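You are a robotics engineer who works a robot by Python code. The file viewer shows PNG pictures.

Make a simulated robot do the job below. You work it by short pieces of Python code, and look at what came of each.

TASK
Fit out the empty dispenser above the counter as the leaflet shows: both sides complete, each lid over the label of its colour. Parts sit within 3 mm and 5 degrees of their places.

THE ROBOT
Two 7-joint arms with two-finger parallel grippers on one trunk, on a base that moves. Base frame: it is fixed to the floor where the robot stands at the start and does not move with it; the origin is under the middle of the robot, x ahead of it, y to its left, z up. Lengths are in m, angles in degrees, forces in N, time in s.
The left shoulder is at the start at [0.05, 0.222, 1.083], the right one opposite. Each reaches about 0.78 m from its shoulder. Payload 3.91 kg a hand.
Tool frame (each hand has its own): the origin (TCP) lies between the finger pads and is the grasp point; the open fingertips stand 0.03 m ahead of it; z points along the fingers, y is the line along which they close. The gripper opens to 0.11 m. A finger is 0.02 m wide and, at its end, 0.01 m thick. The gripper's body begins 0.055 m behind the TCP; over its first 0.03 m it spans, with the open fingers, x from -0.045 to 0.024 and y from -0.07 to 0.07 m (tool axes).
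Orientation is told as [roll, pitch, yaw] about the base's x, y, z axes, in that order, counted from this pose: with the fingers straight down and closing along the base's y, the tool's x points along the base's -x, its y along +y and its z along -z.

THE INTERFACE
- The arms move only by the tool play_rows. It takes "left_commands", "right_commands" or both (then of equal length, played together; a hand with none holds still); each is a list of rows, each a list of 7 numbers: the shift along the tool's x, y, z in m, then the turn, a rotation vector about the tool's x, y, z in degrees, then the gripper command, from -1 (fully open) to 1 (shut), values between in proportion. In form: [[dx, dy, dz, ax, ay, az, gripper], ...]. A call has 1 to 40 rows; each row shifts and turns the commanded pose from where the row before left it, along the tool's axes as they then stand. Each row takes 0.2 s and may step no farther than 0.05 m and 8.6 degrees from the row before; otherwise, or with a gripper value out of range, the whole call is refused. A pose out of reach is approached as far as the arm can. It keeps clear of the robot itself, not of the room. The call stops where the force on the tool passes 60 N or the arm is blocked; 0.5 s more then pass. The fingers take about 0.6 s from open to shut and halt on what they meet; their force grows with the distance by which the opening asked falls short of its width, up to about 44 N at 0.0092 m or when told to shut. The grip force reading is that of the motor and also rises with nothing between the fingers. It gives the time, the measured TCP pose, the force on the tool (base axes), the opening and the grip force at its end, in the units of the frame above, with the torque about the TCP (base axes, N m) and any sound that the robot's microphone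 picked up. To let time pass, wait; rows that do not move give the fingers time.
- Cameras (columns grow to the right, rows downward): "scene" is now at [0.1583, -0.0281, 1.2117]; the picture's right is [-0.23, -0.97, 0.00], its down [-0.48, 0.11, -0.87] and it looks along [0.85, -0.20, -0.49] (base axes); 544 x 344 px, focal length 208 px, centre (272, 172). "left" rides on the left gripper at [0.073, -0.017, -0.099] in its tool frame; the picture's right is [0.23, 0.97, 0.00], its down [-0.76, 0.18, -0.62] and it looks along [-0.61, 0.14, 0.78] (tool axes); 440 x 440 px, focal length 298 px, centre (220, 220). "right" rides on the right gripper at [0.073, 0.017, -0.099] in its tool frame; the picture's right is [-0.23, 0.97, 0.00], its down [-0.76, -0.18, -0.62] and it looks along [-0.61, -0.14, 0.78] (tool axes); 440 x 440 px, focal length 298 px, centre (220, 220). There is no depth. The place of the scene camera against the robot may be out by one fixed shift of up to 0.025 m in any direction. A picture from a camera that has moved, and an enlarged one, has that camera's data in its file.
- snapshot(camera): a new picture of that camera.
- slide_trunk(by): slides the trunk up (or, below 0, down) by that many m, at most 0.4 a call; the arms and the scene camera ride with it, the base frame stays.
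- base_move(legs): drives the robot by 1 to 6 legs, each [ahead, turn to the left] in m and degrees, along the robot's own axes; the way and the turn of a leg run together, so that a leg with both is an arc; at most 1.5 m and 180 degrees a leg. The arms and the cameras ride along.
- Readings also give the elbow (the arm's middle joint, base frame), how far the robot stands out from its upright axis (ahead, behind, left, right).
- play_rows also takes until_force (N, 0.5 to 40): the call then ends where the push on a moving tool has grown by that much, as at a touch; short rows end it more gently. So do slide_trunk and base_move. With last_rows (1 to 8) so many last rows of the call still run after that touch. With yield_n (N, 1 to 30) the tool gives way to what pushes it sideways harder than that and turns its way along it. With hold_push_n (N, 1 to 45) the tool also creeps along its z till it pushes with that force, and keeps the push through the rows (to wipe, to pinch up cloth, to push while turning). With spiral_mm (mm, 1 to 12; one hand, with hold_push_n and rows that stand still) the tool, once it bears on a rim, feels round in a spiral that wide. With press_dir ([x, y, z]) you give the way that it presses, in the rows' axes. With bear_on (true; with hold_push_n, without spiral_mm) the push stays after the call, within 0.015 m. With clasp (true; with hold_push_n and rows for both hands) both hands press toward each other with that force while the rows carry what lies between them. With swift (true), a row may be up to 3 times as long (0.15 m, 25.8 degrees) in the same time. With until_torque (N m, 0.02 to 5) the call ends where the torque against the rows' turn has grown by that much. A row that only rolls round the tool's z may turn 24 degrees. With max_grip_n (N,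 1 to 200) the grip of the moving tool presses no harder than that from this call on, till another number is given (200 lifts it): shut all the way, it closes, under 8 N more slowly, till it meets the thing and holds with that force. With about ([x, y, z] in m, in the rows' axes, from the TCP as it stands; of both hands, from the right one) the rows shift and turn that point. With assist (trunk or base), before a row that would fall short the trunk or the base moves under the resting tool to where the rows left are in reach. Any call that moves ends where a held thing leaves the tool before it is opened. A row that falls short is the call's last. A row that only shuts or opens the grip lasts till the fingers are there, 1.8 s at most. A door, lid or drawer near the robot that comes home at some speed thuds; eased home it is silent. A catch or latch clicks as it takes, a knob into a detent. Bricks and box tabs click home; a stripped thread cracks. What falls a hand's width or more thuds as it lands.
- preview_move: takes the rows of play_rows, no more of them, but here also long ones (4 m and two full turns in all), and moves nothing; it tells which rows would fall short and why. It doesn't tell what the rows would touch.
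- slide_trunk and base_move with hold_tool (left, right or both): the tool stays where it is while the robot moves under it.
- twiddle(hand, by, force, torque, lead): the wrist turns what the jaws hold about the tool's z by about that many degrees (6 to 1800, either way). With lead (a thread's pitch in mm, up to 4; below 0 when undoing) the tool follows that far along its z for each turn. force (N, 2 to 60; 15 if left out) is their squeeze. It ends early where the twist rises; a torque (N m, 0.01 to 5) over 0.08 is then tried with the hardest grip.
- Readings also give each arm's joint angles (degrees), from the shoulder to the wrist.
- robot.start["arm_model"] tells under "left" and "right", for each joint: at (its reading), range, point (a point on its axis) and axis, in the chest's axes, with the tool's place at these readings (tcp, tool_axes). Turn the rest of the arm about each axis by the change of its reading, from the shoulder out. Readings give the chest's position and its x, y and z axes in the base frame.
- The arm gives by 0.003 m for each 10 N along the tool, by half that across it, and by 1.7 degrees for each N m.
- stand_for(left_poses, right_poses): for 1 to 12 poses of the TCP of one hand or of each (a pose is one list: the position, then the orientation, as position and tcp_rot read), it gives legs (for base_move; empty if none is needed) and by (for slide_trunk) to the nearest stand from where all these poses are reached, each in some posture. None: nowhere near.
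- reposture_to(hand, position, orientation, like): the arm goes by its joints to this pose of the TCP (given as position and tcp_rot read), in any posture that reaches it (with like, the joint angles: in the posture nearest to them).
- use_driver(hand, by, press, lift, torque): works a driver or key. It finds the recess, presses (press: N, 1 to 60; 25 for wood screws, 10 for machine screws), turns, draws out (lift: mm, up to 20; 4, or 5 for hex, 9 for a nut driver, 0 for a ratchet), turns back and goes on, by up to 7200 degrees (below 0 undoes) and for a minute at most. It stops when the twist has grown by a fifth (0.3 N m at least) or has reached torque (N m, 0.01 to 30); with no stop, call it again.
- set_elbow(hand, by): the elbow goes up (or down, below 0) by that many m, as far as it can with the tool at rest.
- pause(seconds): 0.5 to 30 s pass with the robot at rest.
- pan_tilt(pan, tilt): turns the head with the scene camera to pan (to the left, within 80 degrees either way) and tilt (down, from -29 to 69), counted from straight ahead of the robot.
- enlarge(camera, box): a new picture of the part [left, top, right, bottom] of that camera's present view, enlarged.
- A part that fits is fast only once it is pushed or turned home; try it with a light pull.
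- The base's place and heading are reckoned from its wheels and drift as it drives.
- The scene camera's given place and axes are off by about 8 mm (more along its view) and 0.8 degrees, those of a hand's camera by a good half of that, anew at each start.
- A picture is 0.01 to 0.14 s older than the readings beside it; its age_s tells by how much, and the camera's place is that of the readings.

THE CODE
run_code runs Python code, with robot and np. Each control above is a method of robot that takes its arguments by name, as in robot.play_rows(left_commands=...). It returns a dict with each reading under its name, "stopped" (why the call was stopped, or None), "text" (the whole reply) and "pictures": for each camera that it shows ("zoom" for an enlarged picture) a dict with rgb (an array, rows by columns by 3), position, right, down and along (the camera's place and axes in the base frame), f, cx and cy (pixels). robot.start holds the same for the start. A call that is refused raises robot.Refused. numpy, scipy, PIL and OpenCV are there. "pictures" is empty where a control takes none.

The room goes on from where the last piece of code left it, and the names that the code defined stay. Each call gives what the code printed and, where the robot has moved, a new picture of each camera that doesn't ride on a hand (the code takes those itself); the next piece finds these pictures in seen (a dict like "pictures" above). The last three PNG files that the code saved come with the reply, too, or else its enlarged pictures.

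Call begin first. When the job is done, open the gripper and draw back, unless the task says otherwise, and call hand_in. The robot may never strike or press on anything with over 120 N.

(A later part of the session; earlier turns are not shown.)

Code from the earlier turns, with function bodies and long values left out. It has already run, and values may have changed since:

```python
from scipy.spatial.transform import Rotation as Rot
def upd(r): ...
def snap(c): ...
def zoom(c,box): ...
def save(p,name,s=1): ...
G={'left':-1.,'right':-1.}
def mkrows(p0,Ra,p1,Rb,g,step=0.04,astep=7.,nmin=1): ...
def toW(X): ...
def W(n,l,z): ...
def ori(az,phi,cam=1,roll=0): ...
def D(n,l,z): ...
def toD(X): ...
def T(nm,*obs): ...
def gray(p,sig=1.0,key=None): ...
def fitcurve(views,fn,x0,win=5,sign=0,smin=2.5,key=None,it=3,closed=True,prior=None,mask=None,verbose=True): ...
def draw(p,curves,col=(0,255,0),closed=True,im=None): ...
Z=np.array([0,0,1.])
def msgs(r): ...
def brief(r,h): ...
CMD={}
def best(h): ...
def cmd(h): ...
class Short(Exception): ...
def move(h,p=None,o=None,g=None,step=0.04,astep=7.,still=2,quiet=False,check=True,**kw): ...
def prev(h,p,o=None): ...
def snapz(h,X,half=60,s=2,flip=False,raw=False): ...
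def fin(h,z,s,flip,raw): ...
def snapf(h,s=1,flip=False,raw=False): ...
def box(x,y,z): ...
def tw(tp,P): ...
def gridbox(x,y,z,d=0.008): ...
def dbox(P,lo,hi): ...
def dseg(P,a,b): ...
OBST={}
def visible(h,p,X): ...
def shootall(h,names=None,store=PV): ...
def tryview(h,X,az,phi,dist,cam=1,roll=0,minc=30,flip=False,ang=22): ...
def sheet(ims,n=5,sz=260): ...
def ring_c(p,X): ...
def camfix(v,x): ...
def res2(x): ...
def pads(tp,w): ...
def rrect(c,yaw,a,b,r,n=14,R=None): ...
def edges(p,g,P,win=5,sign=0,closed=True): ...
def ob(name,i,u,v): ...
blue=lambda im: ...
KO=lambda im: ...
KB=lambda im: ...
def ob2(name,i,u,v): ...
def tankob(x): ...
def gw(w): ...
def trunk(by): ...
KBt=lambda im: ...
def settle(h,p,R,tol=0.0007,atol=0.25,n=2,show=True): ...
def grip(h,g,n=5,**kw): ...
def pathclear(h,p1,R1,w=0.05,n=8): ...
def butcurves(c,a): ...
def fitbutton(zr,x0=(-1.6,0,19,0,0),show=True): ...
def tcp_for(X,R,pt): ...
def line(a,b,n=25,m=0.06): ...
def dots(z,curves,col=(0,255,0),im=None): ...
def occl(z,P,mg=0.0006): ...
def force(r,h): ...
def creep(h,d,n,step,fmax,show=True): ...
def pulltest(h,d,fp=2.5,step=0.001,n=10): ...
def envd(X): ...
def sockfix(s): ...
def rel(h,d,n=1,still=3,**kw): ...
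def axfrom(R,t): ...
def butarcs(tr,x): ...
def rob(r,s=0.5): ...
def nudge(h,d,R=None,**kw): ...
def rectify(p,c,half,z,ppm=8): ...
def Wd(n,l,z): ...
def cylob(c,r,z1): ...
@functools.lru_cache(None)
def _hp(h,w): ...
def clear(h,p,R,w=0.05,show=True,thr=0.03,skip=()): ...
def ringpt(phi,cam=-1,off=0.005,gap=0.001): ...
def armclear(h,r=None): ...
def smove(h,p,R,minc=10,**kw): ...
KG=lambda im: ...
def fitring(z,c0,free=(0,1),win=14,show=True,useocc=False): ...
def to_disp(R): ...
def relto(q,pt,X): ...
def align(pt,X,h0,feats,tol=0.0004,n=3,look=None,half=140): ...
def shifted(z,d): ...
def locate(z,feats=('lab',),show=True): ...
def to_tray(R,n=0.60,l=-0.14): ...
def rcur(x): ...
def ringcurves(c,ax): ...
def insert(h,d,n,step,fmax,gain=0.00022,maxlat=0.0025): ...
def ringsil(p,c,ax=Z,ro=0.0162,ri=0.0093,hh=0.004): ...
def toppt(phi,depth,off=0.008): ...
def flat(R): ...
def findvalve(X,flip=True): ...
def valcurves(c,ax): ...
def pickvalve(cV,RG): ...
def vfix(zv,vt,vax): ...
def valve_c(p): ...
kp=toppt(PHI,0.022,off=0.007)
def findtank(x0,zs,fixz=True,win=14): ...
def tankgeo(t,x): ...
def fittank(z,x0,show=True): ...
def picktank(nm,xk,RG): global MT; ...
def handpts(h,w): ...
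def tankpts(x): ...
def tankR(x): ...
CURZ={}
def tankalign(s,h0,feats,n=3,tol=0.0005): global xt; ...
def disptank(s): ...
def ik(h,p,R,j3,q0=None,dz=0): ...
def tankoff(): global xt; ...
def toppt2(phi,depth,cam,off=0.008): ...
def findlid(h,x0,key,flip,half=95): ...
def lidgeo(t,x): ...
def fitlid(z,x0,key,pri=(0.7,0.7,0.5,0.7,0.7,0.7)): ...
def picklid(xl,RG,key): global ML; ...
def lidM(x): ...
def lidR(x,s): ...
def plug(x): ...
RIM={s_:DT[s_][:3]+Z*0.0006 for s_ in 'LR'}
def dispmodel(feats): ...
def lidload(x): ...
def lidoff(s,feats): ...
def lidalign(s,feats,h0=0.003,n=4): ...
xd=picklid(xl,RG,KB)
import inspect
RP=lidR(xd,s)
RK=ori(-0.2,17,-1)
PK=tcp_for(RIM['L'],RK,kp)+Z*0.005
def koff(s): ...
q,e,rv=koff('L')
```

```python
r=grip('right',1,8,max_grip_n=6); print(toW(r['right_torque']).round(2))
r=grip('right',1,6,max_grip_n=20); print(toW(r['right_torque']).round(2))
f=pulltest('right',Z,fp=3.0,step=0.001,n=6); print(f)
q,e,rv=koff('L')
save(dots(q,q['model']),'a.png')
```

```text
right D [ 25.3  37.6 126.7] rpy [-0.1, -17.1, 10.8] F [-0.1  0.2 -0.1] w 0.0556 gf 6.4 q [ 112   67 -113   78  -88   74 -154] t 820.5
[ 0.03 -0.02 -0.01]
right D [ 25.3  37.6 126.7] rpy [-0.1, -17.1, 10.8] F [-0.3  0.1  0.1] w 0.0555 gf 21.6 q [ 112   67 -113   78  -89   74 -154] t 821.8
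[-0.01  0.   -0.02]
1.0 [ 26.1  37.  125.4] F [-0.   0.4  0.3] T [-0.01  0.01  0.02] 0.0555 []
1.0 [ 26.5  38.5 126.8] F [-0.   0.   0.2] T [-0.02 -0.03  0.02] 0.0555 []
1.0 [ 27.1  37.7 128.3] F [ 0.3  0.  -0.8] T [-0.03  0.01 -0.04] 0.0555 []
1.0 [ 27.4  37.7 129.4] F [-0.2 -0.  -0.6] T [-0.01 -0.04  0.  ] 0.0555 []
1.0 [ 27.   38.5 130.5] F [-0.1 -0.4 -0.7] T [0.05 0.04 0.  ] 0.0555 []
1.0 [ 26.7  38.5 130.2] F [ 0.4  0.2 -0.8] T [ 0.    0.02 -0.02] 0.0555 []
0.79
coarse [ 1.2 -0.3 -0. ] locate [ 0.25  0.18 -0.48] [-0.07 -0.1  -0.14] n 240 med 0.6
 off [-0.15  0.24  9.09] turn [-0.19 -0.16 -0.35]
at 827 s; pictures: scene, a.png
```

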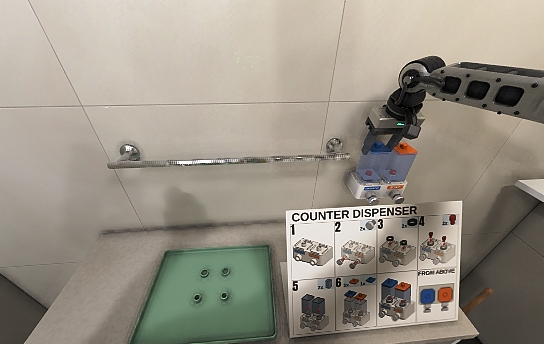

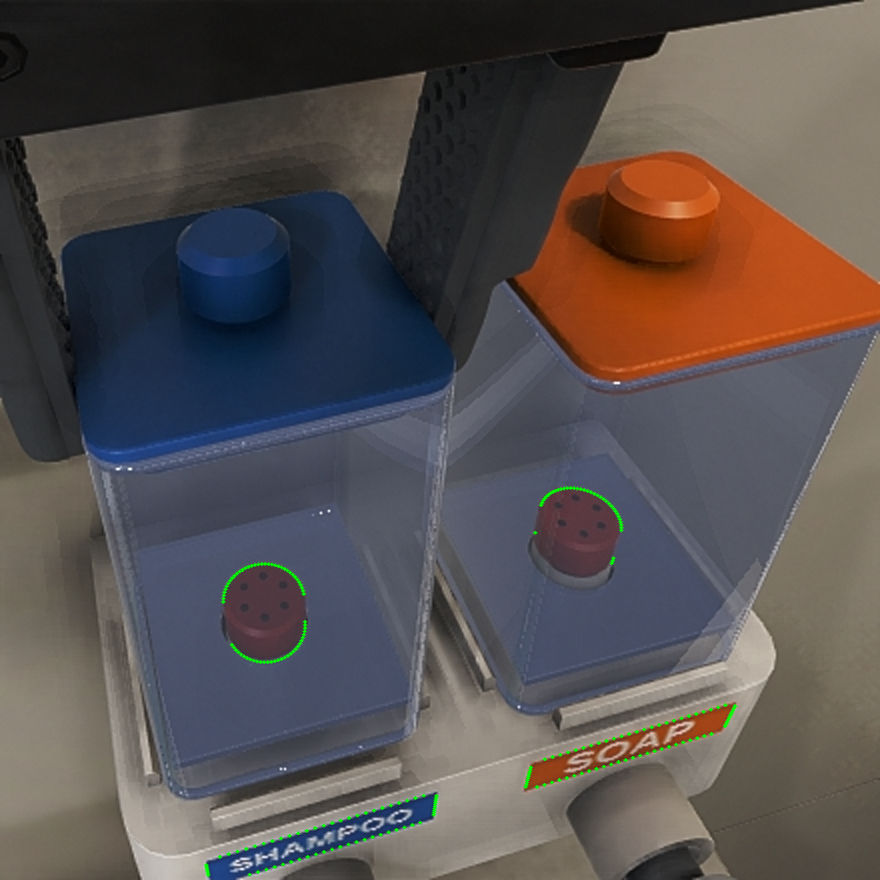

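```python
def seat(h,n,step,fmax,gain=0.00022):
    lat=np.zeros(3); acc=np.zeros(3); d=-Z
    for i in range(n):
        p0,Rc=cmd(h); mv=d*step+lat; s_=Rc.T@mv
        r=upd(robot.play_rows(**{h+'_commands':[[*map(float,s_),0,0,0,G[h]]]+[[0,0,0,0,0,0,G[h]]]*3}))
        CMD[h]=None if r['stopped'] else (p0+mv,Rc); F=np.array(r.get(h+'_mean force',r[h+'_wrist_force']))
        print(i,(toD(r[h+'_position'])*1e3).round(1),'F',toW(F).round(1),'T',toW(r[h+'_torque']).round(2),r[h+'_grip_width'],msgs(r))
        Fl=F-d*(F@d); lat=Fl*gain if np.linalg.norm(Fl)>0.9 else np.zeros(3)
        if np.linalg.norm(lat)>0.0007: lat*=0.0007/np.linalg.norm(lat)
        if np.linalg.norm(acc+lat)>0.0025: lat=np.zeros(3)
        acc+=lat
        if r['stopped'] or msgs(r) or F[2]>fmax or np.linalg.norm(Fl)>6: break
    return r
r=grip('right',1,4,max_grip_n=28)
r=seat('right',20,0.0012,14)
q,e,rv=koff('L')
save(dots(q,q['model']),'a.png')
```

```text
right D [ 26.8  38.4 129.8] rpy [-0.1, -17.1, 10.8] F [ 0.1 -0.1 -0.7] w 0.0553 gf 26.3 q [ 113   67 -113   77  -88   75 -155] t 828.1
0 [ 28.   37.3 130.6] F [-0.2 -0.1 -0.4] T [0.01 0.01 0.  ] 0.0553 []
1 [ 27.6  37.9 129.2] F [-0.   0.1 -0.4] T [0.   0.02 0.  ] 0.0553 []
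2 [ 26.8  37.8 126.8] F [-0.2  0.  -0.7] T [-0.    0.04 -0.02] 0.0553 []
3 [ 26.9  37.4 126.4] F [ 0.2  0.  -1. ] T [0.02 0.02 0.02] 0.0553 []
4 [ 27.9  38.8 125.8] F [-0.3 -0.5  0. ] T [-0.05 -0.   -0.01] 0.0553 []
5 [ 27.8  38.8 125.8] F [ 0.1 -0.5  2.1] T [-0.01 -0.02 -0.01] 0.0553 []
6 [ 27.   37.5 125.3] F [-0.4 -2.5  4.9] T [-0.03  0.02  0.09] 0.0553 ['heard: snap']
coarse [ 0.3  0.5 -1.4] locate [ 0.13 -0.07  0.05] [-0.06 -0.06 -0.08] n 221 med 0.48
 off [-0.79  0.08  3.91] turn [-0.19 -0.13 -0.4 ]
at 834 s; pictures: scene, a.png
```

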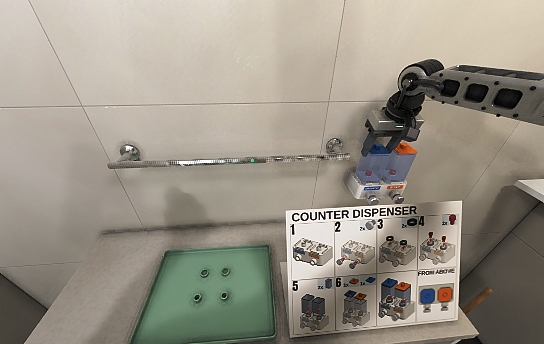

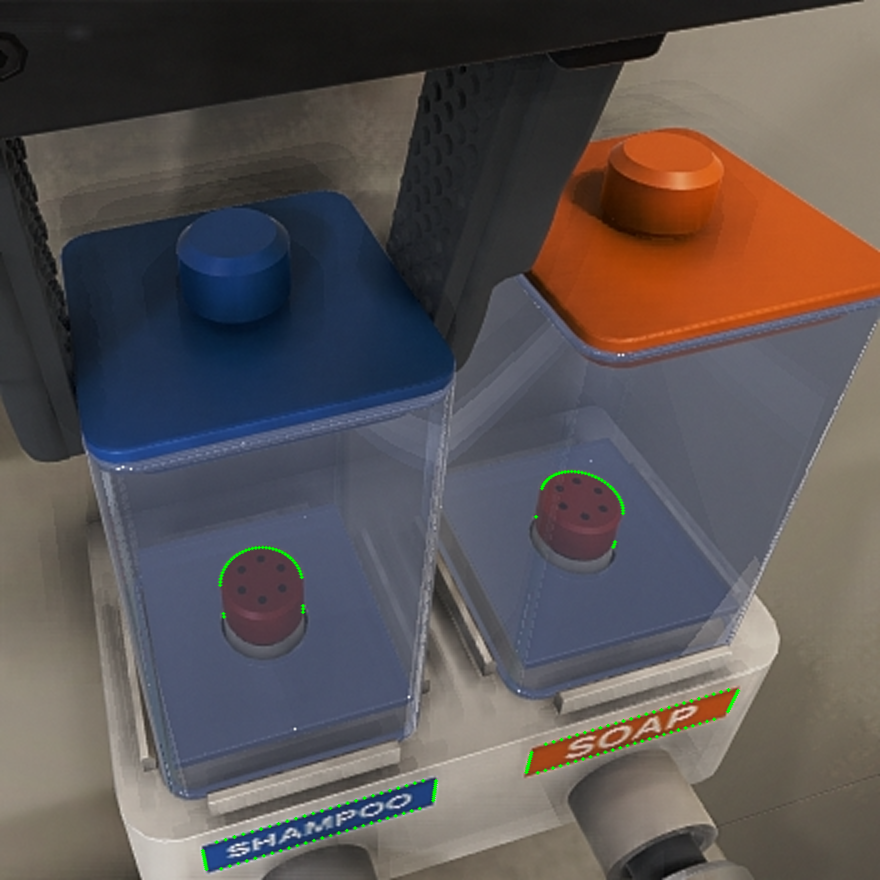

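```python
r=grip('right',gw(0.061),5)
q,e,rv=koff('L')
if abs(e[1])>0.0003:
    nudge('right',W(0,-e[1]*0.8,0.004-e[2]),step=0.002,still=3,until_force=3); q,e,rv=koff('L')
r=grip('right',1,8,max_grip_n=6); print(toW(r['right_torque']).round(2))
```

```text
right D [ 27.4  37.5 125.2] rpy [-0.1, -17.1, 10.6] F [-0.4 -0.1  0.3] w 0.0614 gf 0.0 q [ 112   67 -113   78  -89   74 -154] t 836.5
coarse [ 0.3  0.5 -1.4] locate [ 0.1  -0.05  0.02] [-0.07 -0.05 -0.07] n 218 med 0.46
 off [-0.52  0.11  3.77] turn [-0.18 -0.12 -0.38]
right D [ 27.3  37.4 125.2] rpy [-0.1, -17.1, 10.6] F [-0.1 -0.1  0. ] w 0.0558 gf 5.3 q [ 112   67 -113   78  -89   74 -154] t 838.7
[-0.01  0.    0.02]
at 839 s; pictures: scene, 1595_zoom.png
```

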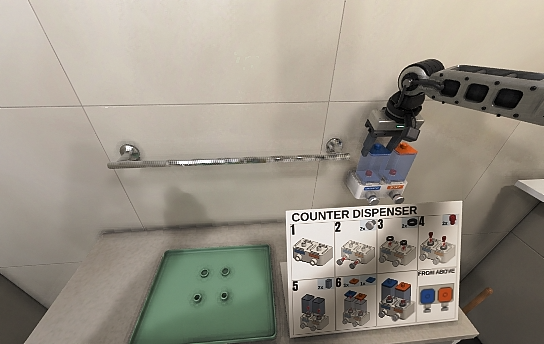

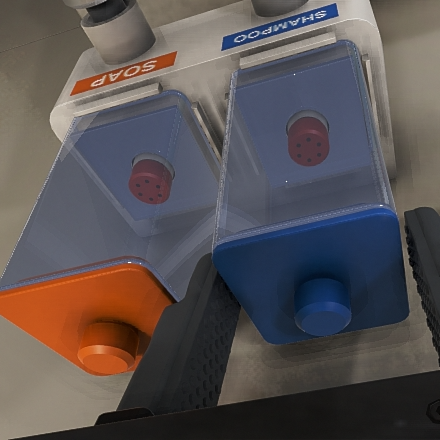

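```python
r=grip('right',1,5,max_grip_n=20); print(toW(r['right_torque']).round(2))
f=pulltest('right',Z,fp=2.6,step=0.001,n=6); print(f)
q,e,rv=koff('L')
save(dots(q,q['model']),'a.png')
```

```text
right D [ 27.3  37.4 125.2] rpy [-0.1, -17.1, 10.6] F [ 0.3 -0.   0.3] w 0.0557 gf 20.6 q [ 112   67 -113   78  -89   74 -154] t 839.8
[-0.   -0.01 -0.01]
1.0 [ 27.3  37.4 125.2] F [ 0.3 -0.4  2.4] T [-0.    0.03  0.01] 0.0557 []
1.0 [ 26.7  38.4 124.7] F [ 0.  -0.4  0.6] T [ 0.    0.01 -0.01] 0.0557 ['heard: pop']
1.0 [ 25.9  37.5 126. ] F [-0.1 -0.2 -0.7] T [-0.    0.05  0.01] 0.0557 []
1.0 [ 27.7  39.1 128. ] F [ 0.4  0.  -1.2] T [0.03 0.04 0.  ] 0.0557 []
1.0 [ 26.8  37.6 128. ] F [-0.3 -0.2 -0.8] T [-0.02 -0.01 -0.02] 0.0557 []
1.0 [ 28.1  38.8 130.3] F [-0.2  0.3 -1. ] T [ 0.01  0.01 -0.02] 0.0557 []
1.0
coarse [ 0.2 -0.5 -1.3] locate [ 0.48  0.01 -0.39] [-0.09 -0.06 -0.03] n 224 med 0.48
 off [-0.51  0.35  7.75] turn [-0.13 -0.17 -0.38]
at 845 s; pictures: scene, a.png
```

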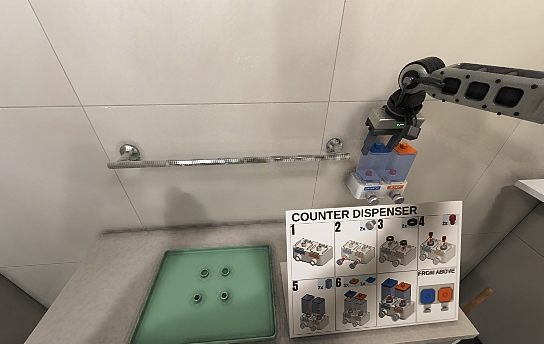

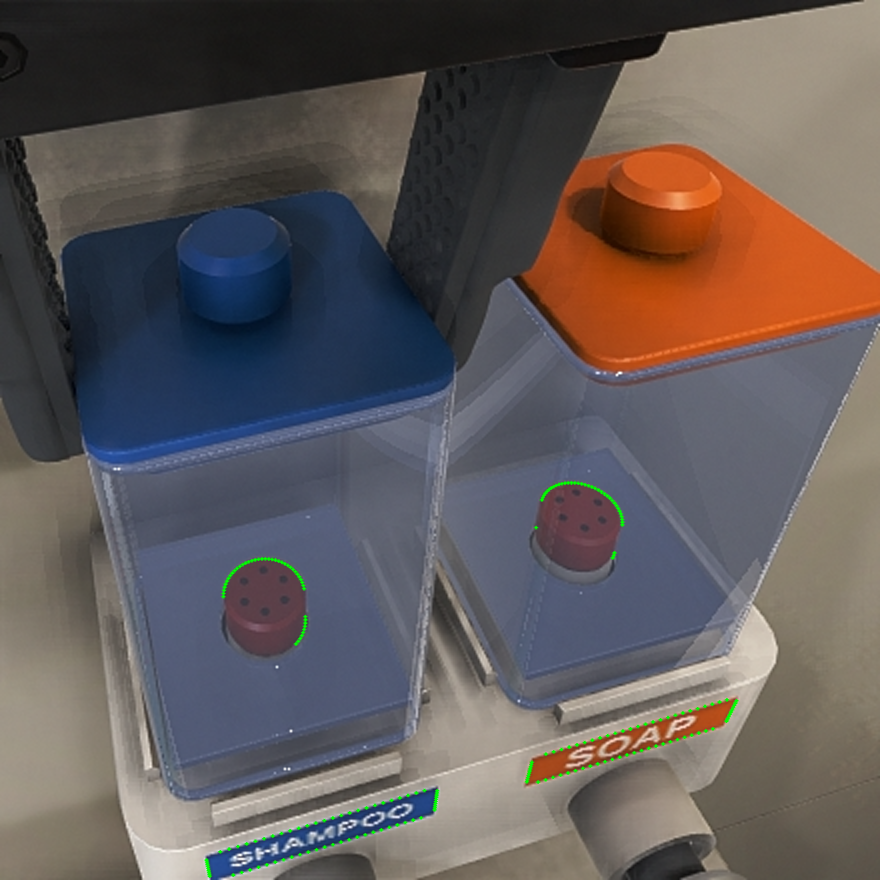

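```python
r=grip('right',1,4,max_grip_n=28)
r=seat('right',20,0.0012,14)
if any('snap' in m for m in msgs(r)):
    r=grip('right',gw(0.064),5)
    r=upd(robot.pause(seconds=8)); print(msgs(r))
q,e,rv=koff('L')
save(dots(q,q['model']),'a.png')
```

```text
right D [ 28.2  38.8 130. ] rpy [-0.1, -17.1, 10.6] F [-0.1 -0.1 -0.7] w 0.0553 gf 26.2 q [ 112   67 -112   78  -89   75 -154] t 846.1
0 [ 27.   38.7 128.8] F [-0.1 -0.4 -0.7] T [-0.    0.03  0.01] 0.0553 []
1 [ 25.9  37.4 126.7] F [ 0.   0.4 -0.8] T [-0.03  0.02  0.03] 0.0553 []
2 [ 27.1  37.7 125.7] F [-0.   0.1 -0.5] T [0.03 0.01 0.02] 0.0553 []
3 [ 27.1  37.8 125.6] F [ 0.1  0.3 -0.5] T [ 0.03 -0.01 -0.02] 0.0553 []
4 [ 27.1  37.8 125.6] F [ 0.7 -0.8  3.4] T [-0.03  0.08  0.02] 0.0553 []
5 [ 27.   37.8 125.6] F [ 0.2 -1.1  5.5] T [-0.02  0.05  0.02] 0.0553 []
6 [ 27.   37.8 125.6] F [ 0.5 -1.3  6.8] T [-0.04  0.11  0.02] 0.0553 []
7 [ 26.9  37.8 125.6] F [ 0.4 -0.4  8.2] T [-0.03  0.19  0.02] 0.0553 []
8 [ 26.9  37.8 125.6] F [ 0.  -0.8  9.9] T [-0.03  0.14  0.02] 0.0553 []
9 [ 26.8  37.9 125.6] F [ 0.4 -2.4 13.1] T [-0.13  0.25  0.04] 0.0553 []
10 [ 26.9  37.9 125.6] F [ 0.5 -1.9 14.8] T [-0.11  0.26 -0.02] 0.0553 []
coarse [ 0.5  0.5 -1.2] locate [ 0.31 -0.14 -0.27] [-0.08 -0.06 -0.03] n 221 med 0.47
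 off [-0.77  0.56  3.59] turn [-0.2  -0.39 -0.33]
at 856 s; pictures: scene, a.png
```

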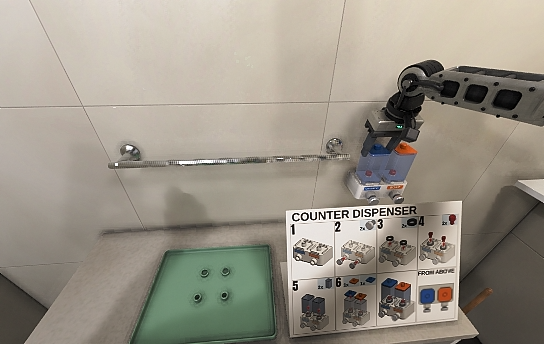

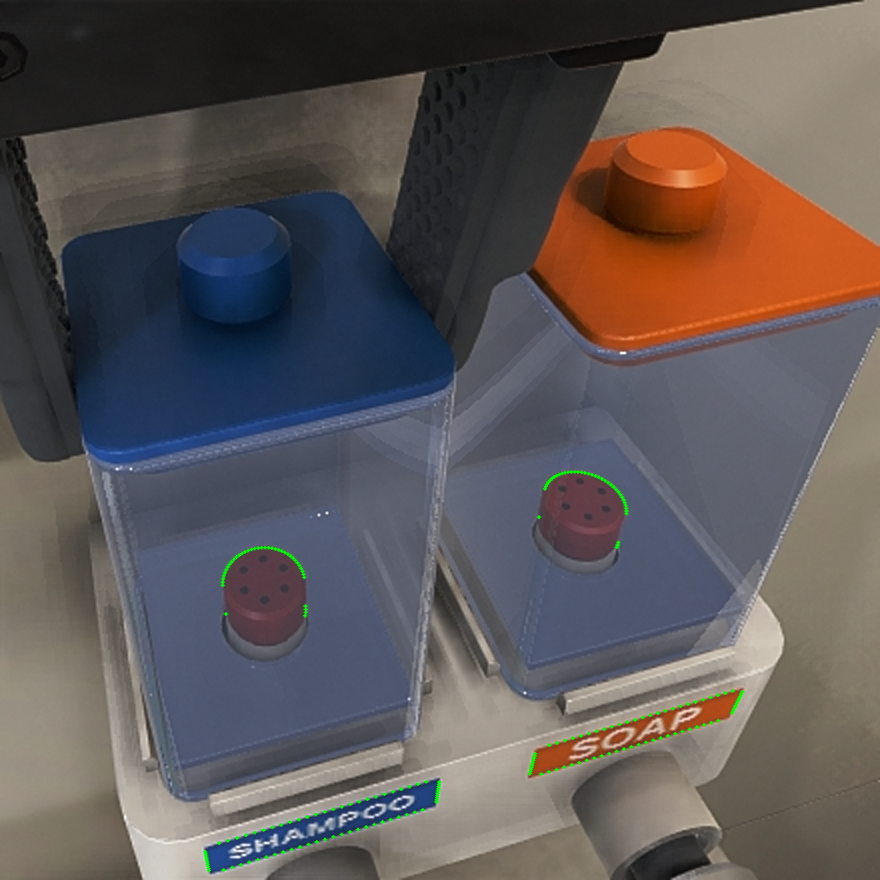

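```python
for i in range(12):
    r=creep('right',Z,1,0.0018,50)
    if force(r,'right')[2]<0.3: break
q,e,rv=koff('L')
nudge('right',W(0,0,0.012-e[2]),step=0.002,still=3,until_force=3)
q,e,rv=koff('L')
save(dots(q,q['model']),'a.png')
```

```text
1.8 [ 27.   37.9 125.6] F [ 0.3 -0.7 11.6] T [-0.07  0.2   0.01] 0.0553 []
1.8 [ 27.   37.9 125.6] F [ 0.3 -0.2  9.6] T [-0.11  0.13  0.03] 0.0553 []
1.8 [ 27.   37.9 125.6] F [-0.2  0.3  6.3] T [-0.06  0.05 -0.01] 0.0553 []
1.8 [ 27.   37.8 125.6] F [-0.1  0.9  3. ] T [-0.01 -0.04  0.02] 0.0553 []
1.8 [ 26.6  36.1 125.3] F [-0.2  0.3  0.3] T [0.02 0.03 0.04] 0.0553 []
1.8 [ 25.7  36.2 126.9] F [-0.  -0.1 -0.5] T [-0.01 -0.01  0.03] 0.0553 []
coarse [ 1.2  1.  -0.4] locate [ 0.44 -0.1  -0.8 ] [-0.06 -0.06 -0.05] n 219 med 0.47
 off [-0.78 -0.6   4.99] turn [-0.18 -0.17 -0.4 ]
right D [ 26.4  37.9 133.6] rpy [-0.2, -17.2, 10.6] F [ 0.2 -0.3 -1. ] w 0.0553 gf 26.2 q [ 112   67 -112   77  -89   76 -155] t 863.0
coarse [ 1.2 -0.3 -0. ] locate [ 0.13  0.17 -0.32] [-0.06 -0.05 -0.05] n 210 med 0.44
 off [-0.39 -0.75 12.58] turn [-0.26 -0.17 -0.42]
at 863 s; pictures: scene, a.png
```

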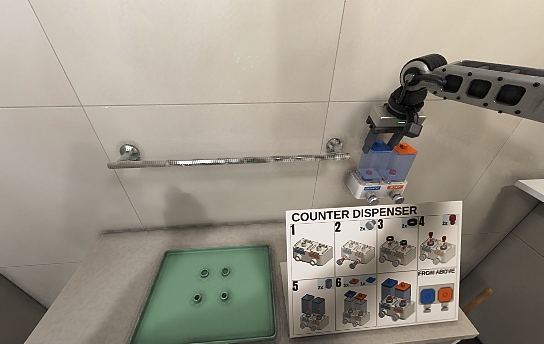

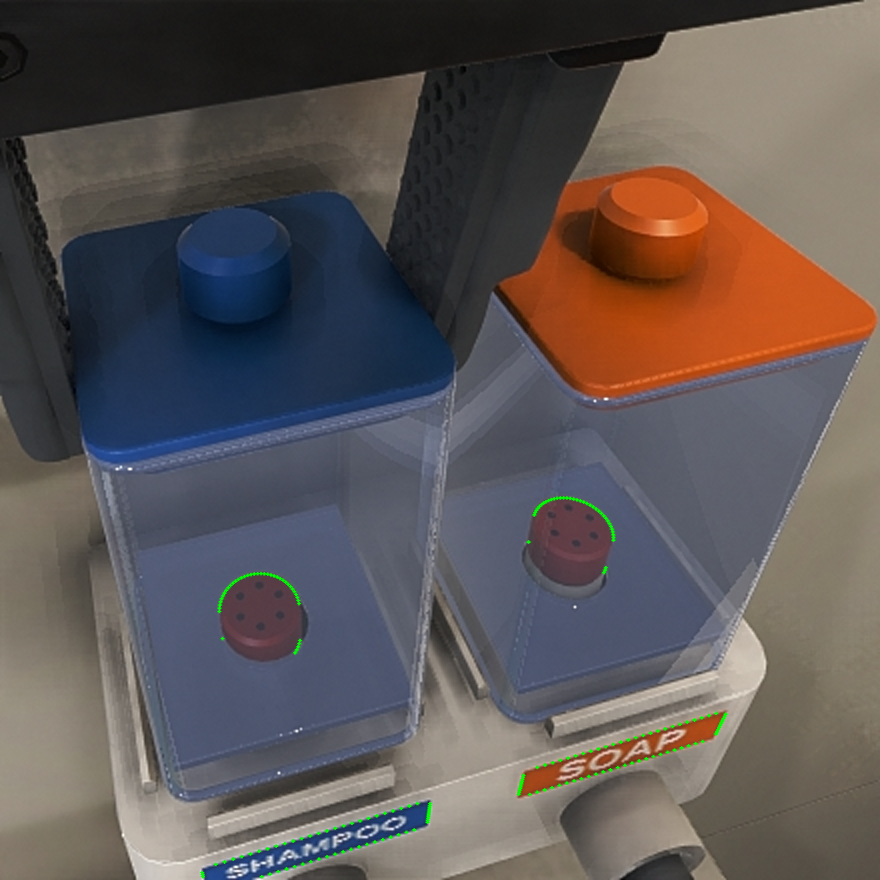

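```python
nudge('right',W(-0.0003,0.0007,-0.005),step=0.002,still=3,until_force=3)
q,e,rv=koff('L')
r=seat('right',20,0.0012,14)
if any('snap' in m for m in msgs(r)):
    r=grip('right',gw(0.064),5)
    r=upd(robot.pause(seconds=8)); print(msgs(r))
q,e,rv=koff('L')
save(dots(q,q['model']),'a.png')
```

```text
right D [ 25.9  37.3 127.9] rpy [-0.2, -17.3, 10.6] F [ 0.   0.2 -0.5] w 0.0553 gf 25.8 q [ 112   67 -112   78  -89   75 -154] t 864.4
coarse [ 1.1  0.3 -0.2] locate [-0.07 -0.08  0.24] [ 0.02  0.03 -0.04] n 224 med 0.41
 off [-1.26  0.5   7.77] turn [-0.11 -0.2  -0.36]
0 [ 26.5  38.4 127.5] F [ 0.1 -0.2 -0.9] T [-0.01 -0.05  0.02] 0.0553 []
1 [ 26.6  38.4 127.2] F [-0.  -0.2 -0.8] T [-0.02  0.02  0.  ] 0.0553 []
2 [ 25.2  38.3 126.3] F [ 1.2 -0.2 -0.5] T [-0.02 -0.08  0.01] 0.0553 []
3 [ 27.1  38.4 124.9] F [ 2.  -0.3  2.2] T [ 0.01 -0.08  0.03] 0.0553 ['heard: snap']
right D [ 27.2  38.4 124.9] rpy [-0.1, -17.2, 10.7] F [-0.  -0.1  0.2] w 0.0641 gf 0.2 q [ 111   67 -112   78  -89   74 -154] t 869.8
[]
coarse [ 1.1  0.  -0.2] locate [-0.08 -0.14  0.14] [ 0.03  0.02 -0.06] n 223 med 0.35
 off [-0.57  0.05  4.39] turn [-0.1  -0.2  -0.32]
at 878 s; pictures: scene, a.png
```

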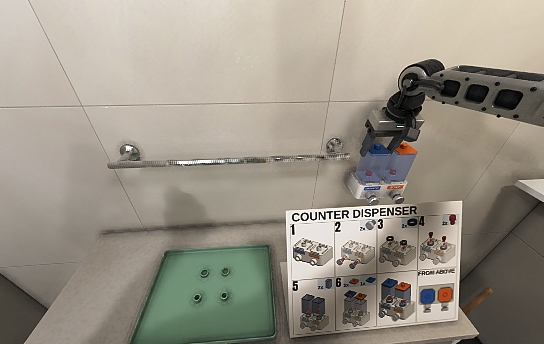

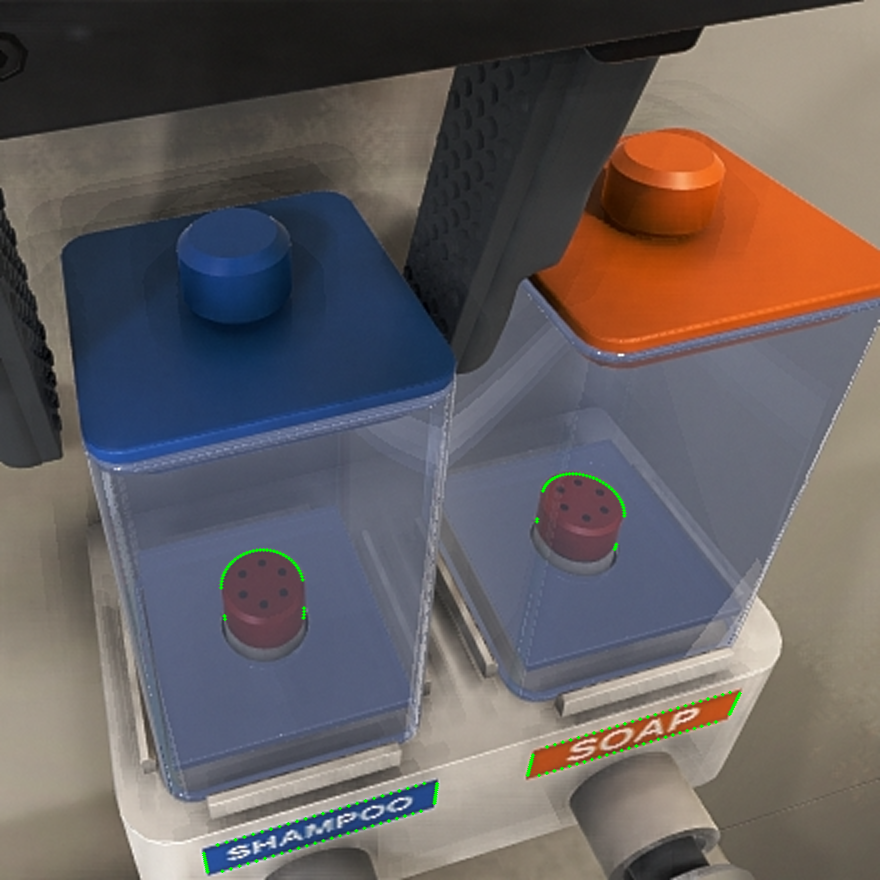

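```python
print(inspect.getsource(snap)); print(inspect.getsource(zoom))
r=nudge('right',Z*0.045,step=0.008,until_force=3)
RK=ori(-0.8,17,-1); PK=tcp_for(RIM['R'],RK,kp)+Z*0.004
smove('right',PK+Z*0.045,RK)
q,e,rv=koff('R'); save(dots(q,q['model']),'a.png')
```

```text
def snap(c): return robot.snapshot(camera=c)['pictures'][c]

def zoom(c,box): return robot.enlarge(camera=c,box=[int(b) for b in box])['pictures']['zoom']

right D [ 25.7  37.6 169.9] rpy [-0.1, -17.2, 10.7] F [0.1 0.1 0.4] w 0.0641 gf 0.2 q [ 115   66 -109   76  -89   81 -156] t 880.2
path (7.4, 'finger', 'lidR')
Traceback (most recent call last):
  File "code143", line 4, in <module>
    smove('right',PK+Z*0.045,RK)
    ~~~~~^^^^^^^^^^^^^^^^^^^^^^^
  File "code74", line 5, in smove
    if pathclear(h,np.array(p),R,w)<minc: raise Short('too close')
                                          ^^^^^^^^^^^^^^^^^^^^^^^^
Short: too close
at 880 s; pictures: scene
```

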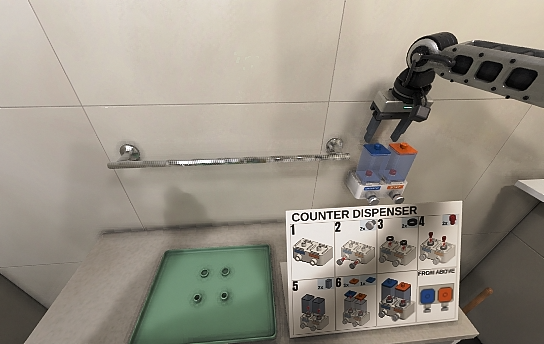

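```python
def _h(r):
    for l in r['text'].split('\n'):
        if 'heard' in l: print('   !!',l)
    return r
def snap(c): return _h(robot.snapshot(camera=c))['pictures'][c]
def zoom(c,box): return _h(robot.enlarge(camera=c,box=[int(b) for b in box]))['pictures']['zoom']
r=nudge('right',Z*0.02,step=0.01,until_force=3)
smove('right',PK+Z*0.065,RK)
smove('right',PK+Z*0.040,RK,minc=5,step=0.01,until_force=3)
q,e,rv=koff('R'); save(dots(q,q['model']),'a.png')
```

```text
right D [ 26.9  37.7 190. ] rpy [-0.1, -17.2, 10.7] F [-0.1  0.4  0.4] w 0.0641 gf 0.1 q [ 117   65 -108   75  -88   84 -156] t 881.6
path (22.9, 'body', 'wall')
right D [ 26.1 -40.1 192.5] rpy [-0.1, -16.7, 10.2] F [ 0.  -0.6 -0.2] w 0.0641 gf 0.1 q [ 116   68 -106   64  -88   85 -170] t 882.5
   elbow [ 0.433 -0.678  1.281] (58, 'fore', 'wall')
path (5.9, 'finger', 'lidR')
right D [ 28.1 -41.1 168.1] rpy [-0.2, -16.8, 10.2] F [-0.4  0.6 -0.1] w 0.0641 gf 0.0 q [ 114   70 -107   66  -88   82 -169] t 884.0
   elbow [ 0.432 -0.682  1.275] (57, 'fore', 'wall')
coarse [ 0.9  0.6 -0.6] locate [-0.09 -0.31 -0.13] [ 0.11  0.02 -0.21] n 95 med 0.75
Traceback (most recent call last):
  File "code144", line 10, in <module>
    q,e,rv=koff('R'); save(dots(q,q['model']),'a.png')
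           ~~~~^^^^^
  File "code134", line 6, in koff
    z=snapz('right',D(0.02,0.0,0.07),150,2,True); CURZ['z']=z; q=locate(z,('lab','valL','valR'))
                                                                 ~~~~~~^^^^^^^^^^^^^^^^^^^^^^^^^
  File "code79", line 18, in locate
    return _locate1(shifted(z,d),feats,wins=(6,4,3),show=show)
  File "code66", line 21, in locate
    save(dots(q,q['model']),'bad.png'); raise Short('doubtful fit')
                                        ^^^^^^^^^^^^^^^^^^^^^^^^^^^
Short: doubtful fit
at 884 s; pictures: scene, bad.png
```

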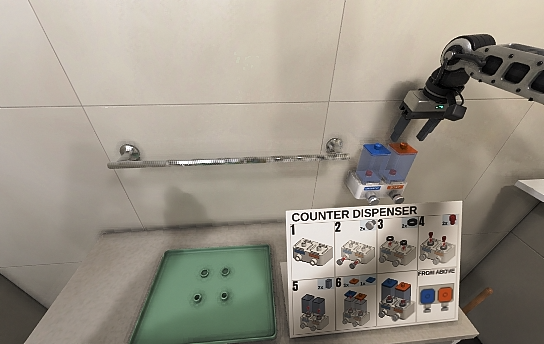

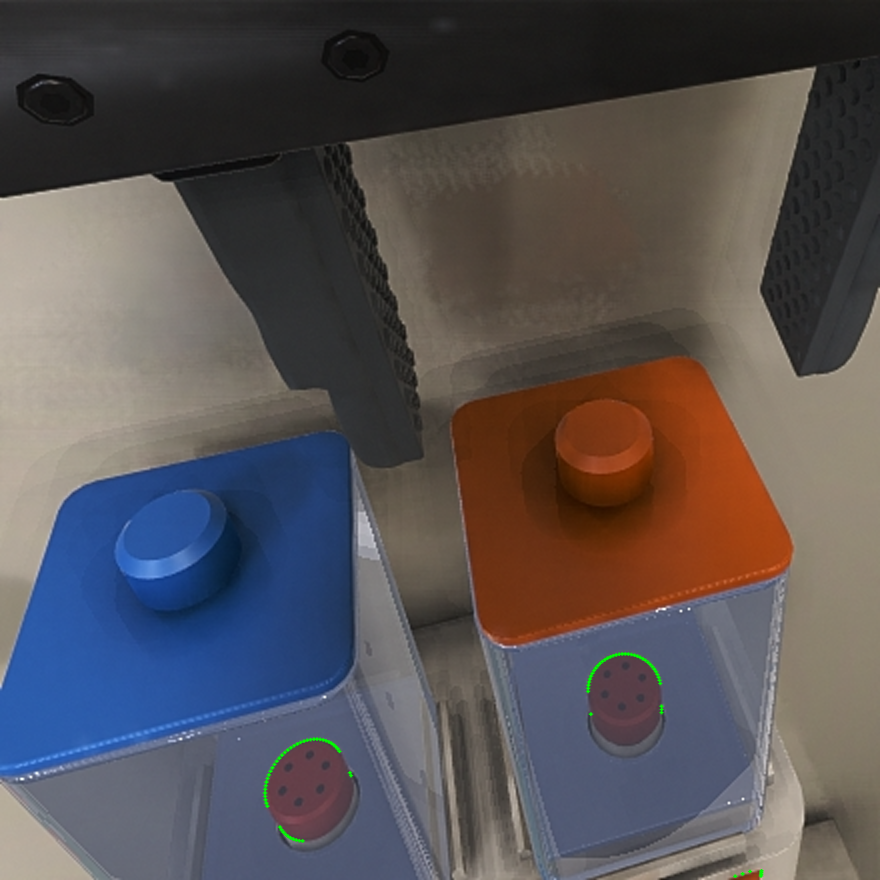

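```python
def koff(s,feats=('lab','valL','valR')):
    z=snapz('right',D(0.015,0.0,0.04),150,2,True); CURZ['z']=z; q=locate(z,feats)
    e=relto(q,kp,RIM[s]); rv=Rot.from_matrix(q['tool'][1]@RK.T).as_rotvec(degrees=True); print(' off',(e*1e3).round(2),'turn',toW(rv).round(2)); return q,e,rv
r=nudge('right',W(0,0.0015,-0.014),step=0.005,until_force=3,still=3)
q,e,rv=koff('R'); save(dots(q,q['model']),'a.png')
```

```text
right D [ 27.2 -37.7 152.7] rpy [-0.2, -16.8, 10.2] F [ 0.1  0.1 -0.2] w 0.0641 gf 0.0 q [ 112   70 -107   67  -88   80 -168] t 885.5
coarse [ 1.2 -0.3  0. ] locate [-0.12 -0.2   0.33] [ 0.07  0.   -0.11] n 124 med 0.65
 off [-0.01  0.34 32.65] turn [-0.14  0.23 -0.26]
at 885 s; pictures: scene, a.png
```

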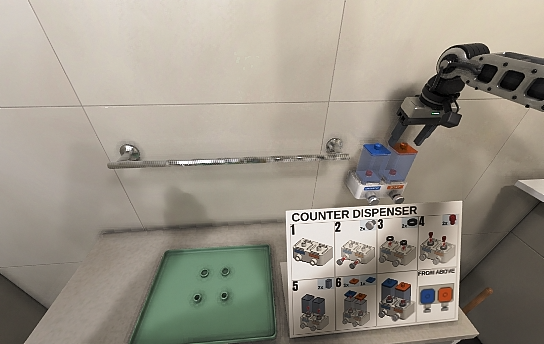

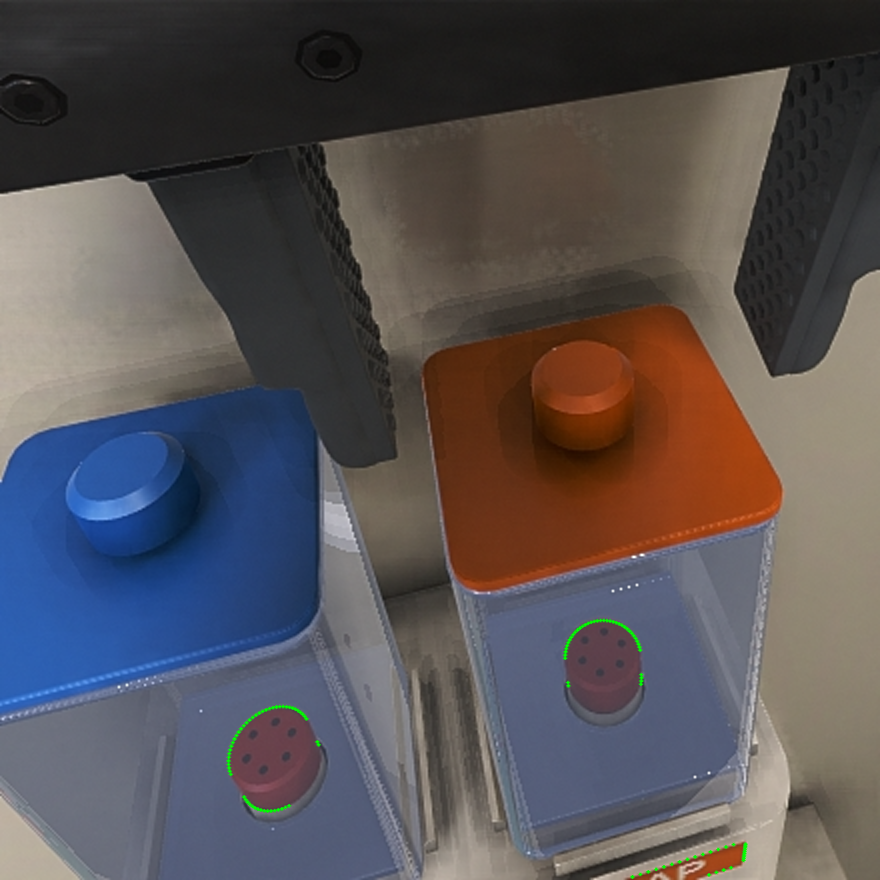

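```python
r=nudge('right',W(-0.0003,-e[1]*.7,0.005-e[2]),step=0.005,until_force=3,still=3)
q,e,rv=koff('R')
for i in range(3):
    if abs(e[1])<0.00035: break
    r=nudge('right',W(0,-e[1]*.7,0.005-e[2]),step=0.005,until_force=3,still=3); q,e,rv=koff('R')
save(dots(q,q['model']),'a.png')
```

```text
right D [ 26.7 -38.2 125. ] rpy [-0.2, -16.8, 10.2] F [-0.2 -0.2 -0.5] w 0.0641 gf 0.2 q [ 110   71 -110   68  -88   75 -167] t 887.5
coarse [ 1.4 -0.6  0.4] locate [-0.11 -0.04  0.03] [ 0.06 -0.02 -0.05] n 167 med 0.49
 off [-0.8   0.04  5.01] turn [-0.11  0.2  -0.17]
at 887 s; pictures: scene, a.png
```

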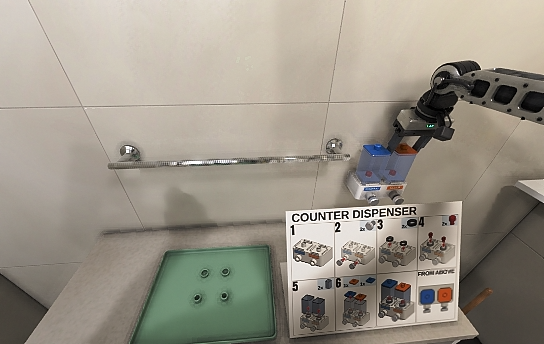

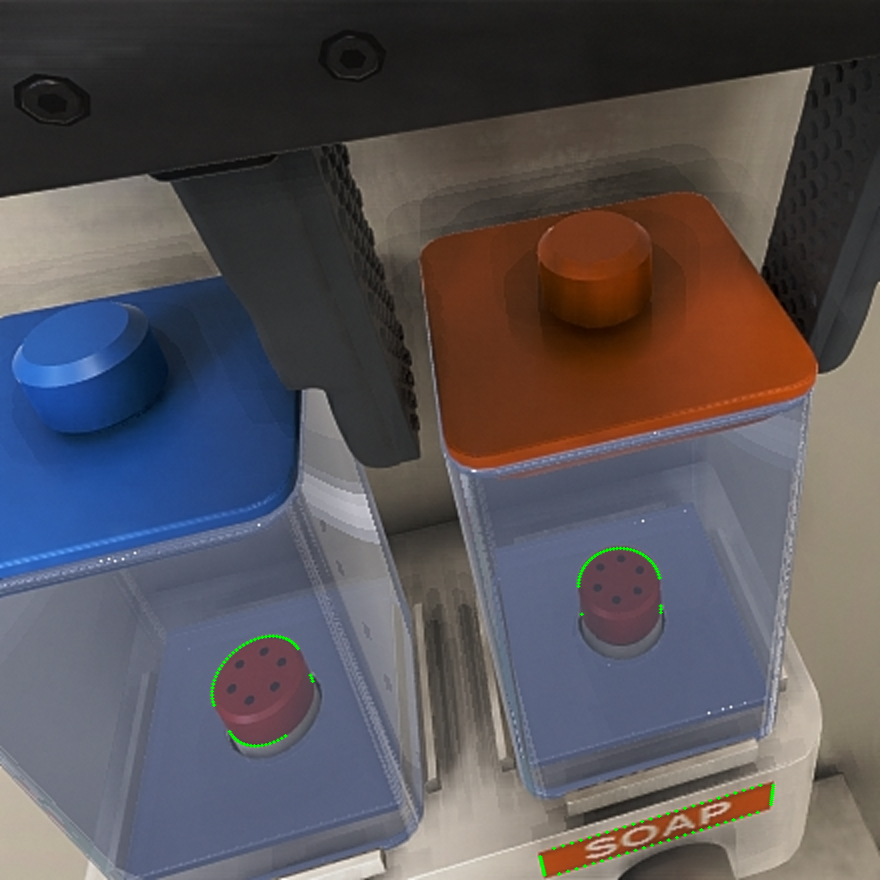

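```python
r=grip('right',1,8,max_grip_n=6); print(toW(r['right_torque']).round(2))
r=grip('right',1,5,max_grip_n=20); print(toW(r['right_torque']).round(2))
for i in range(6):
    r=creep('right',Z,1,0.001,99)
    if msgs(r) or force(r,'right')[2]<-2.6: break
held=force(r,'right')[2]<-2.6 and not msgs(r)
print('held',held)
if held:
    r=grip('right',gw(0.064),5); r=upd(robot.pause(seconds=4)); print(msgs(r))
q,e,rv=koff('R'); save(dots(q,q['model']),'a.png')
```

```text
right D [ 26.7 -38.2 125.1] rpy [-0.2, -16.8, 10.2] F [ 0. -0. -0.] w 0.0563 gf 6.4 q [ 110   71 -110   68  -88   75 -167] t 889.9
[ 0.02 -0.   -0.03]
right D [ 26.7 -38.2 125.1] rpy [-0.2, -16.8, 10.2] F [ 0.   0.1 -0.1] w 0.0555 gf 21.5 q [ 110   71 -110   68  -88   75 -167] t 890.9
[-0.04  0.02  0.02]
1.0 [ 26.7 -38.3 125.1] F [-0.3  0.6 -1.8] T [-0.01 -0.03 -0.02] 0.0555 []
1.0 [ 27.1 -38.4 128.4] F [-0.   0.  -0.9] T [-0.02  0.    0.01] 0.0555 ['heard: pop']
held False
coarse [ 1.1  0.5 -0.4] locate [ 0.27 -0.23 -0.42] [ 0.05 -0.03 -0.03] n 164 med 0.5
 off [-0.62 -0.01  6.95] turn [-0.13  0.19 -0.18]
at 893 s; pictures: scene, a.png
```

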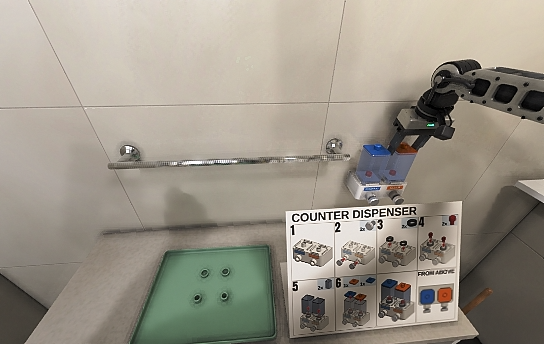

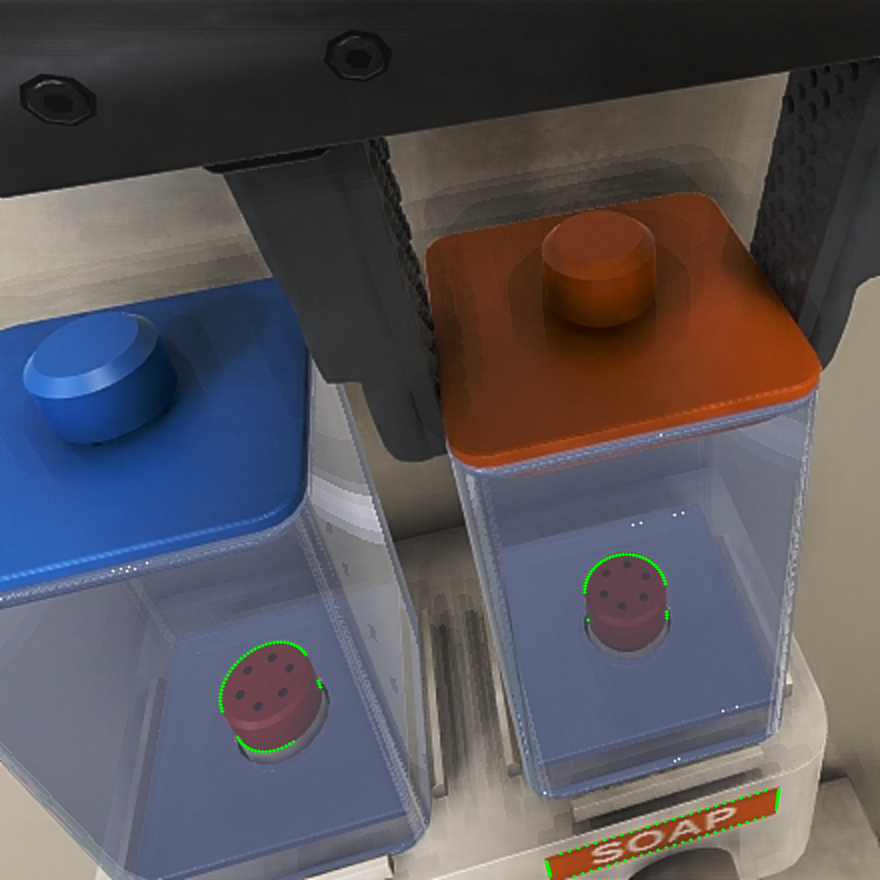

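```python
r=grip('right',1,4,max_grip_n=28)
nudge('right',W(0,0,0.0135-e[2]),step=0.002,still=3,until_force=3)
q,e,rv=koff('R')
nudge('right',W((-0.0008-e[0])*.7,-e[1]*.7,0.0085-e[2]),step=0.002,still=3,until_force=3)
q,e,rv=koff('R')
r=seat('right',20,0.0012,14)
if any('snap' in m for m in msgs(r)):
    r=grip('right',gw(0.064),5)
    r=upd(robot.pause(seconds=8)); print(msgs(r))
q,e,rv=koff('R')
save(dots(q,q['model']),'a.png')
```

```text
right D [ 27.2 -38.5 128. ] rpy [-0.2, -16.7, 10.2] F [ 0.1  0.1 -0.6] w 0.0551 gf 25.7 q [ 110   71 -110   68  -88   76 -168] t 893.6
right D [ 27.5 -38.6 135. ] rpy [-0.2, -16.7, 10.2] F [ 0.2  0.  -0.6] w 0.0551 gf 26.1 q [ 111   71 -109   68  -88   77 -168] t 895.2
coarse [ 0.8  0.6 -0.8] locate [-0.2  -0.21  0.46] [ 0.08 -0.02 -0.1 ] n 157 med 0.53
 off [-0.49 -0.08 14.07] turn [-0.15  0.26 -0.22]
right D [ 26.4 -39.3 128.6] rpy [-0.2, -16.7, 10.2] F [ 0.  -0.2 -0.8] w 0.0551 gf 25.7 q [ 110   71 -109   68  -88   76 -167] t 896.6
coarse [ 1.2  0.5 -0.2] locate [-0.29 -0.38  0.6 ] [ 0.06 -0.01 -0.08] n 165 med 0.54
 off [-1.15 -0.23  8.19] turn [-0.1   0.25 -0.17]
0 [ 26.4 -38.5 128.3] F [ 0.1  0.3 -1. ] T [-0.02  0.02  0.04] 0.0551 []
1 [ 26.1 -38.3 126.4] F [-0.2  0.3 -0.8] T [-0.03  0.02 -0.02] 0.0551 []
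2 [ 26.4 -38.2 125.9] F [0.9 0.2 0.3] T [-0.04  0.02  0.01] 0.0551 ['heard: snap']
right D [ 26.9 -38.  125.7] rpy [-0.2, -16.8, 10.3] F [0.  0.2 0.2] w 0.0644 gf 0.0 q [ 110   71 -109   68  -88   75 -167] t 900.7
[]
coarse [ 0.9 -0.2 -0.4] locate [ 0.   -0.11  0.31] [ 0.08 -0.01 -0.08] n 168 med 0.53
 off [-1.03 -0.16  4.9 ] turn [-0.12  0.17 -0.15]
at 909 s; pictures: scene, a.png
```

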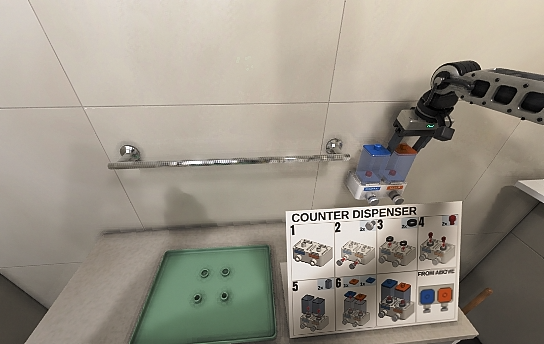

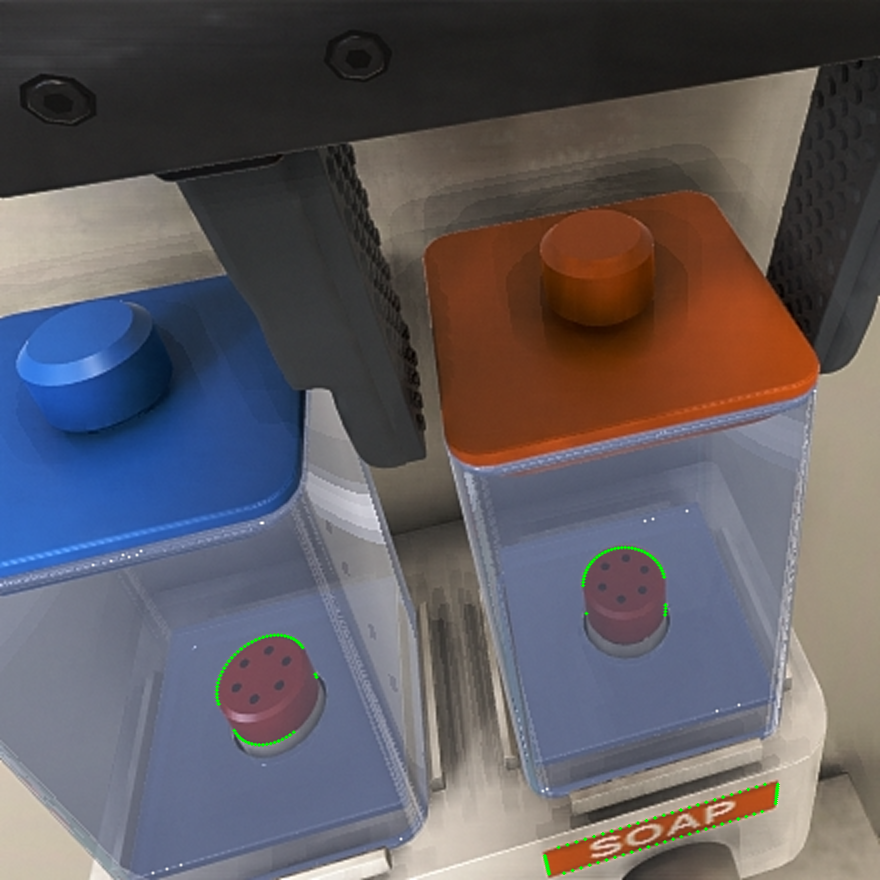

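```python
r=nudge('right',Z*0.05,step=0.008,until_force=3)
r=grip('right',gw(0.032),5)
def knobgo(s):
    global RP
    RP=lidR(xd,s); ph=tcp_for(RIM[s],RP,plug(xd))-Z*0.0076
    print(toD(ph)*1e3)
    smove('right',ph+Z*0.028,RP,minc=4,step=0.02)
    q,e,rv=lidoff(s,('valL','valR'))
    return q,e
q,e=knobgo('R'); save(dots(q,q['model']),'a.png')
```

```text
right D [ 27.2 -38.3 175.9] rpy [-0.2, -16.8, 10.3] F [ 0.  -0.1  0.1] w 0.0644 gf 0.0 q [ 114   70 -106   66  -88   83 -169] t 911.3
right D [ 27.2 -38.4 176.1] rpy [-0.2, -16.8, 10.3] F [-0.1  0.  -0. ] w 0.0324 gf 0.1 q [ 114   70 -106   66  -88   83 -169] t 913.5
[ 29.3072 -37.4905 148.7945]
path (12.8, 'finger', 'lidR')
right D [ 27.9 -38.3 181.2] rpy [-0.2, -17.3, 5.4] F [ 0.1 -0.  -0.3] w 0.0324 gf 0.1 q [ 115   69 -106   66  -90   83 -163] t 914.3
   elbow [ 0.431 -0.679  1.28 ] (60, 'fore', 'wall')
coarse [ 1.   0.3 -0.4] locate [-0.02 -0.42 -0.22] [ 0.13  0.03 -0.25] n 79 med 0.69
 off [-0.49 -1.32 24.05] turn [-0.04 -0.11 -0.28]
at 914 s; pictures: scene, a.png
```

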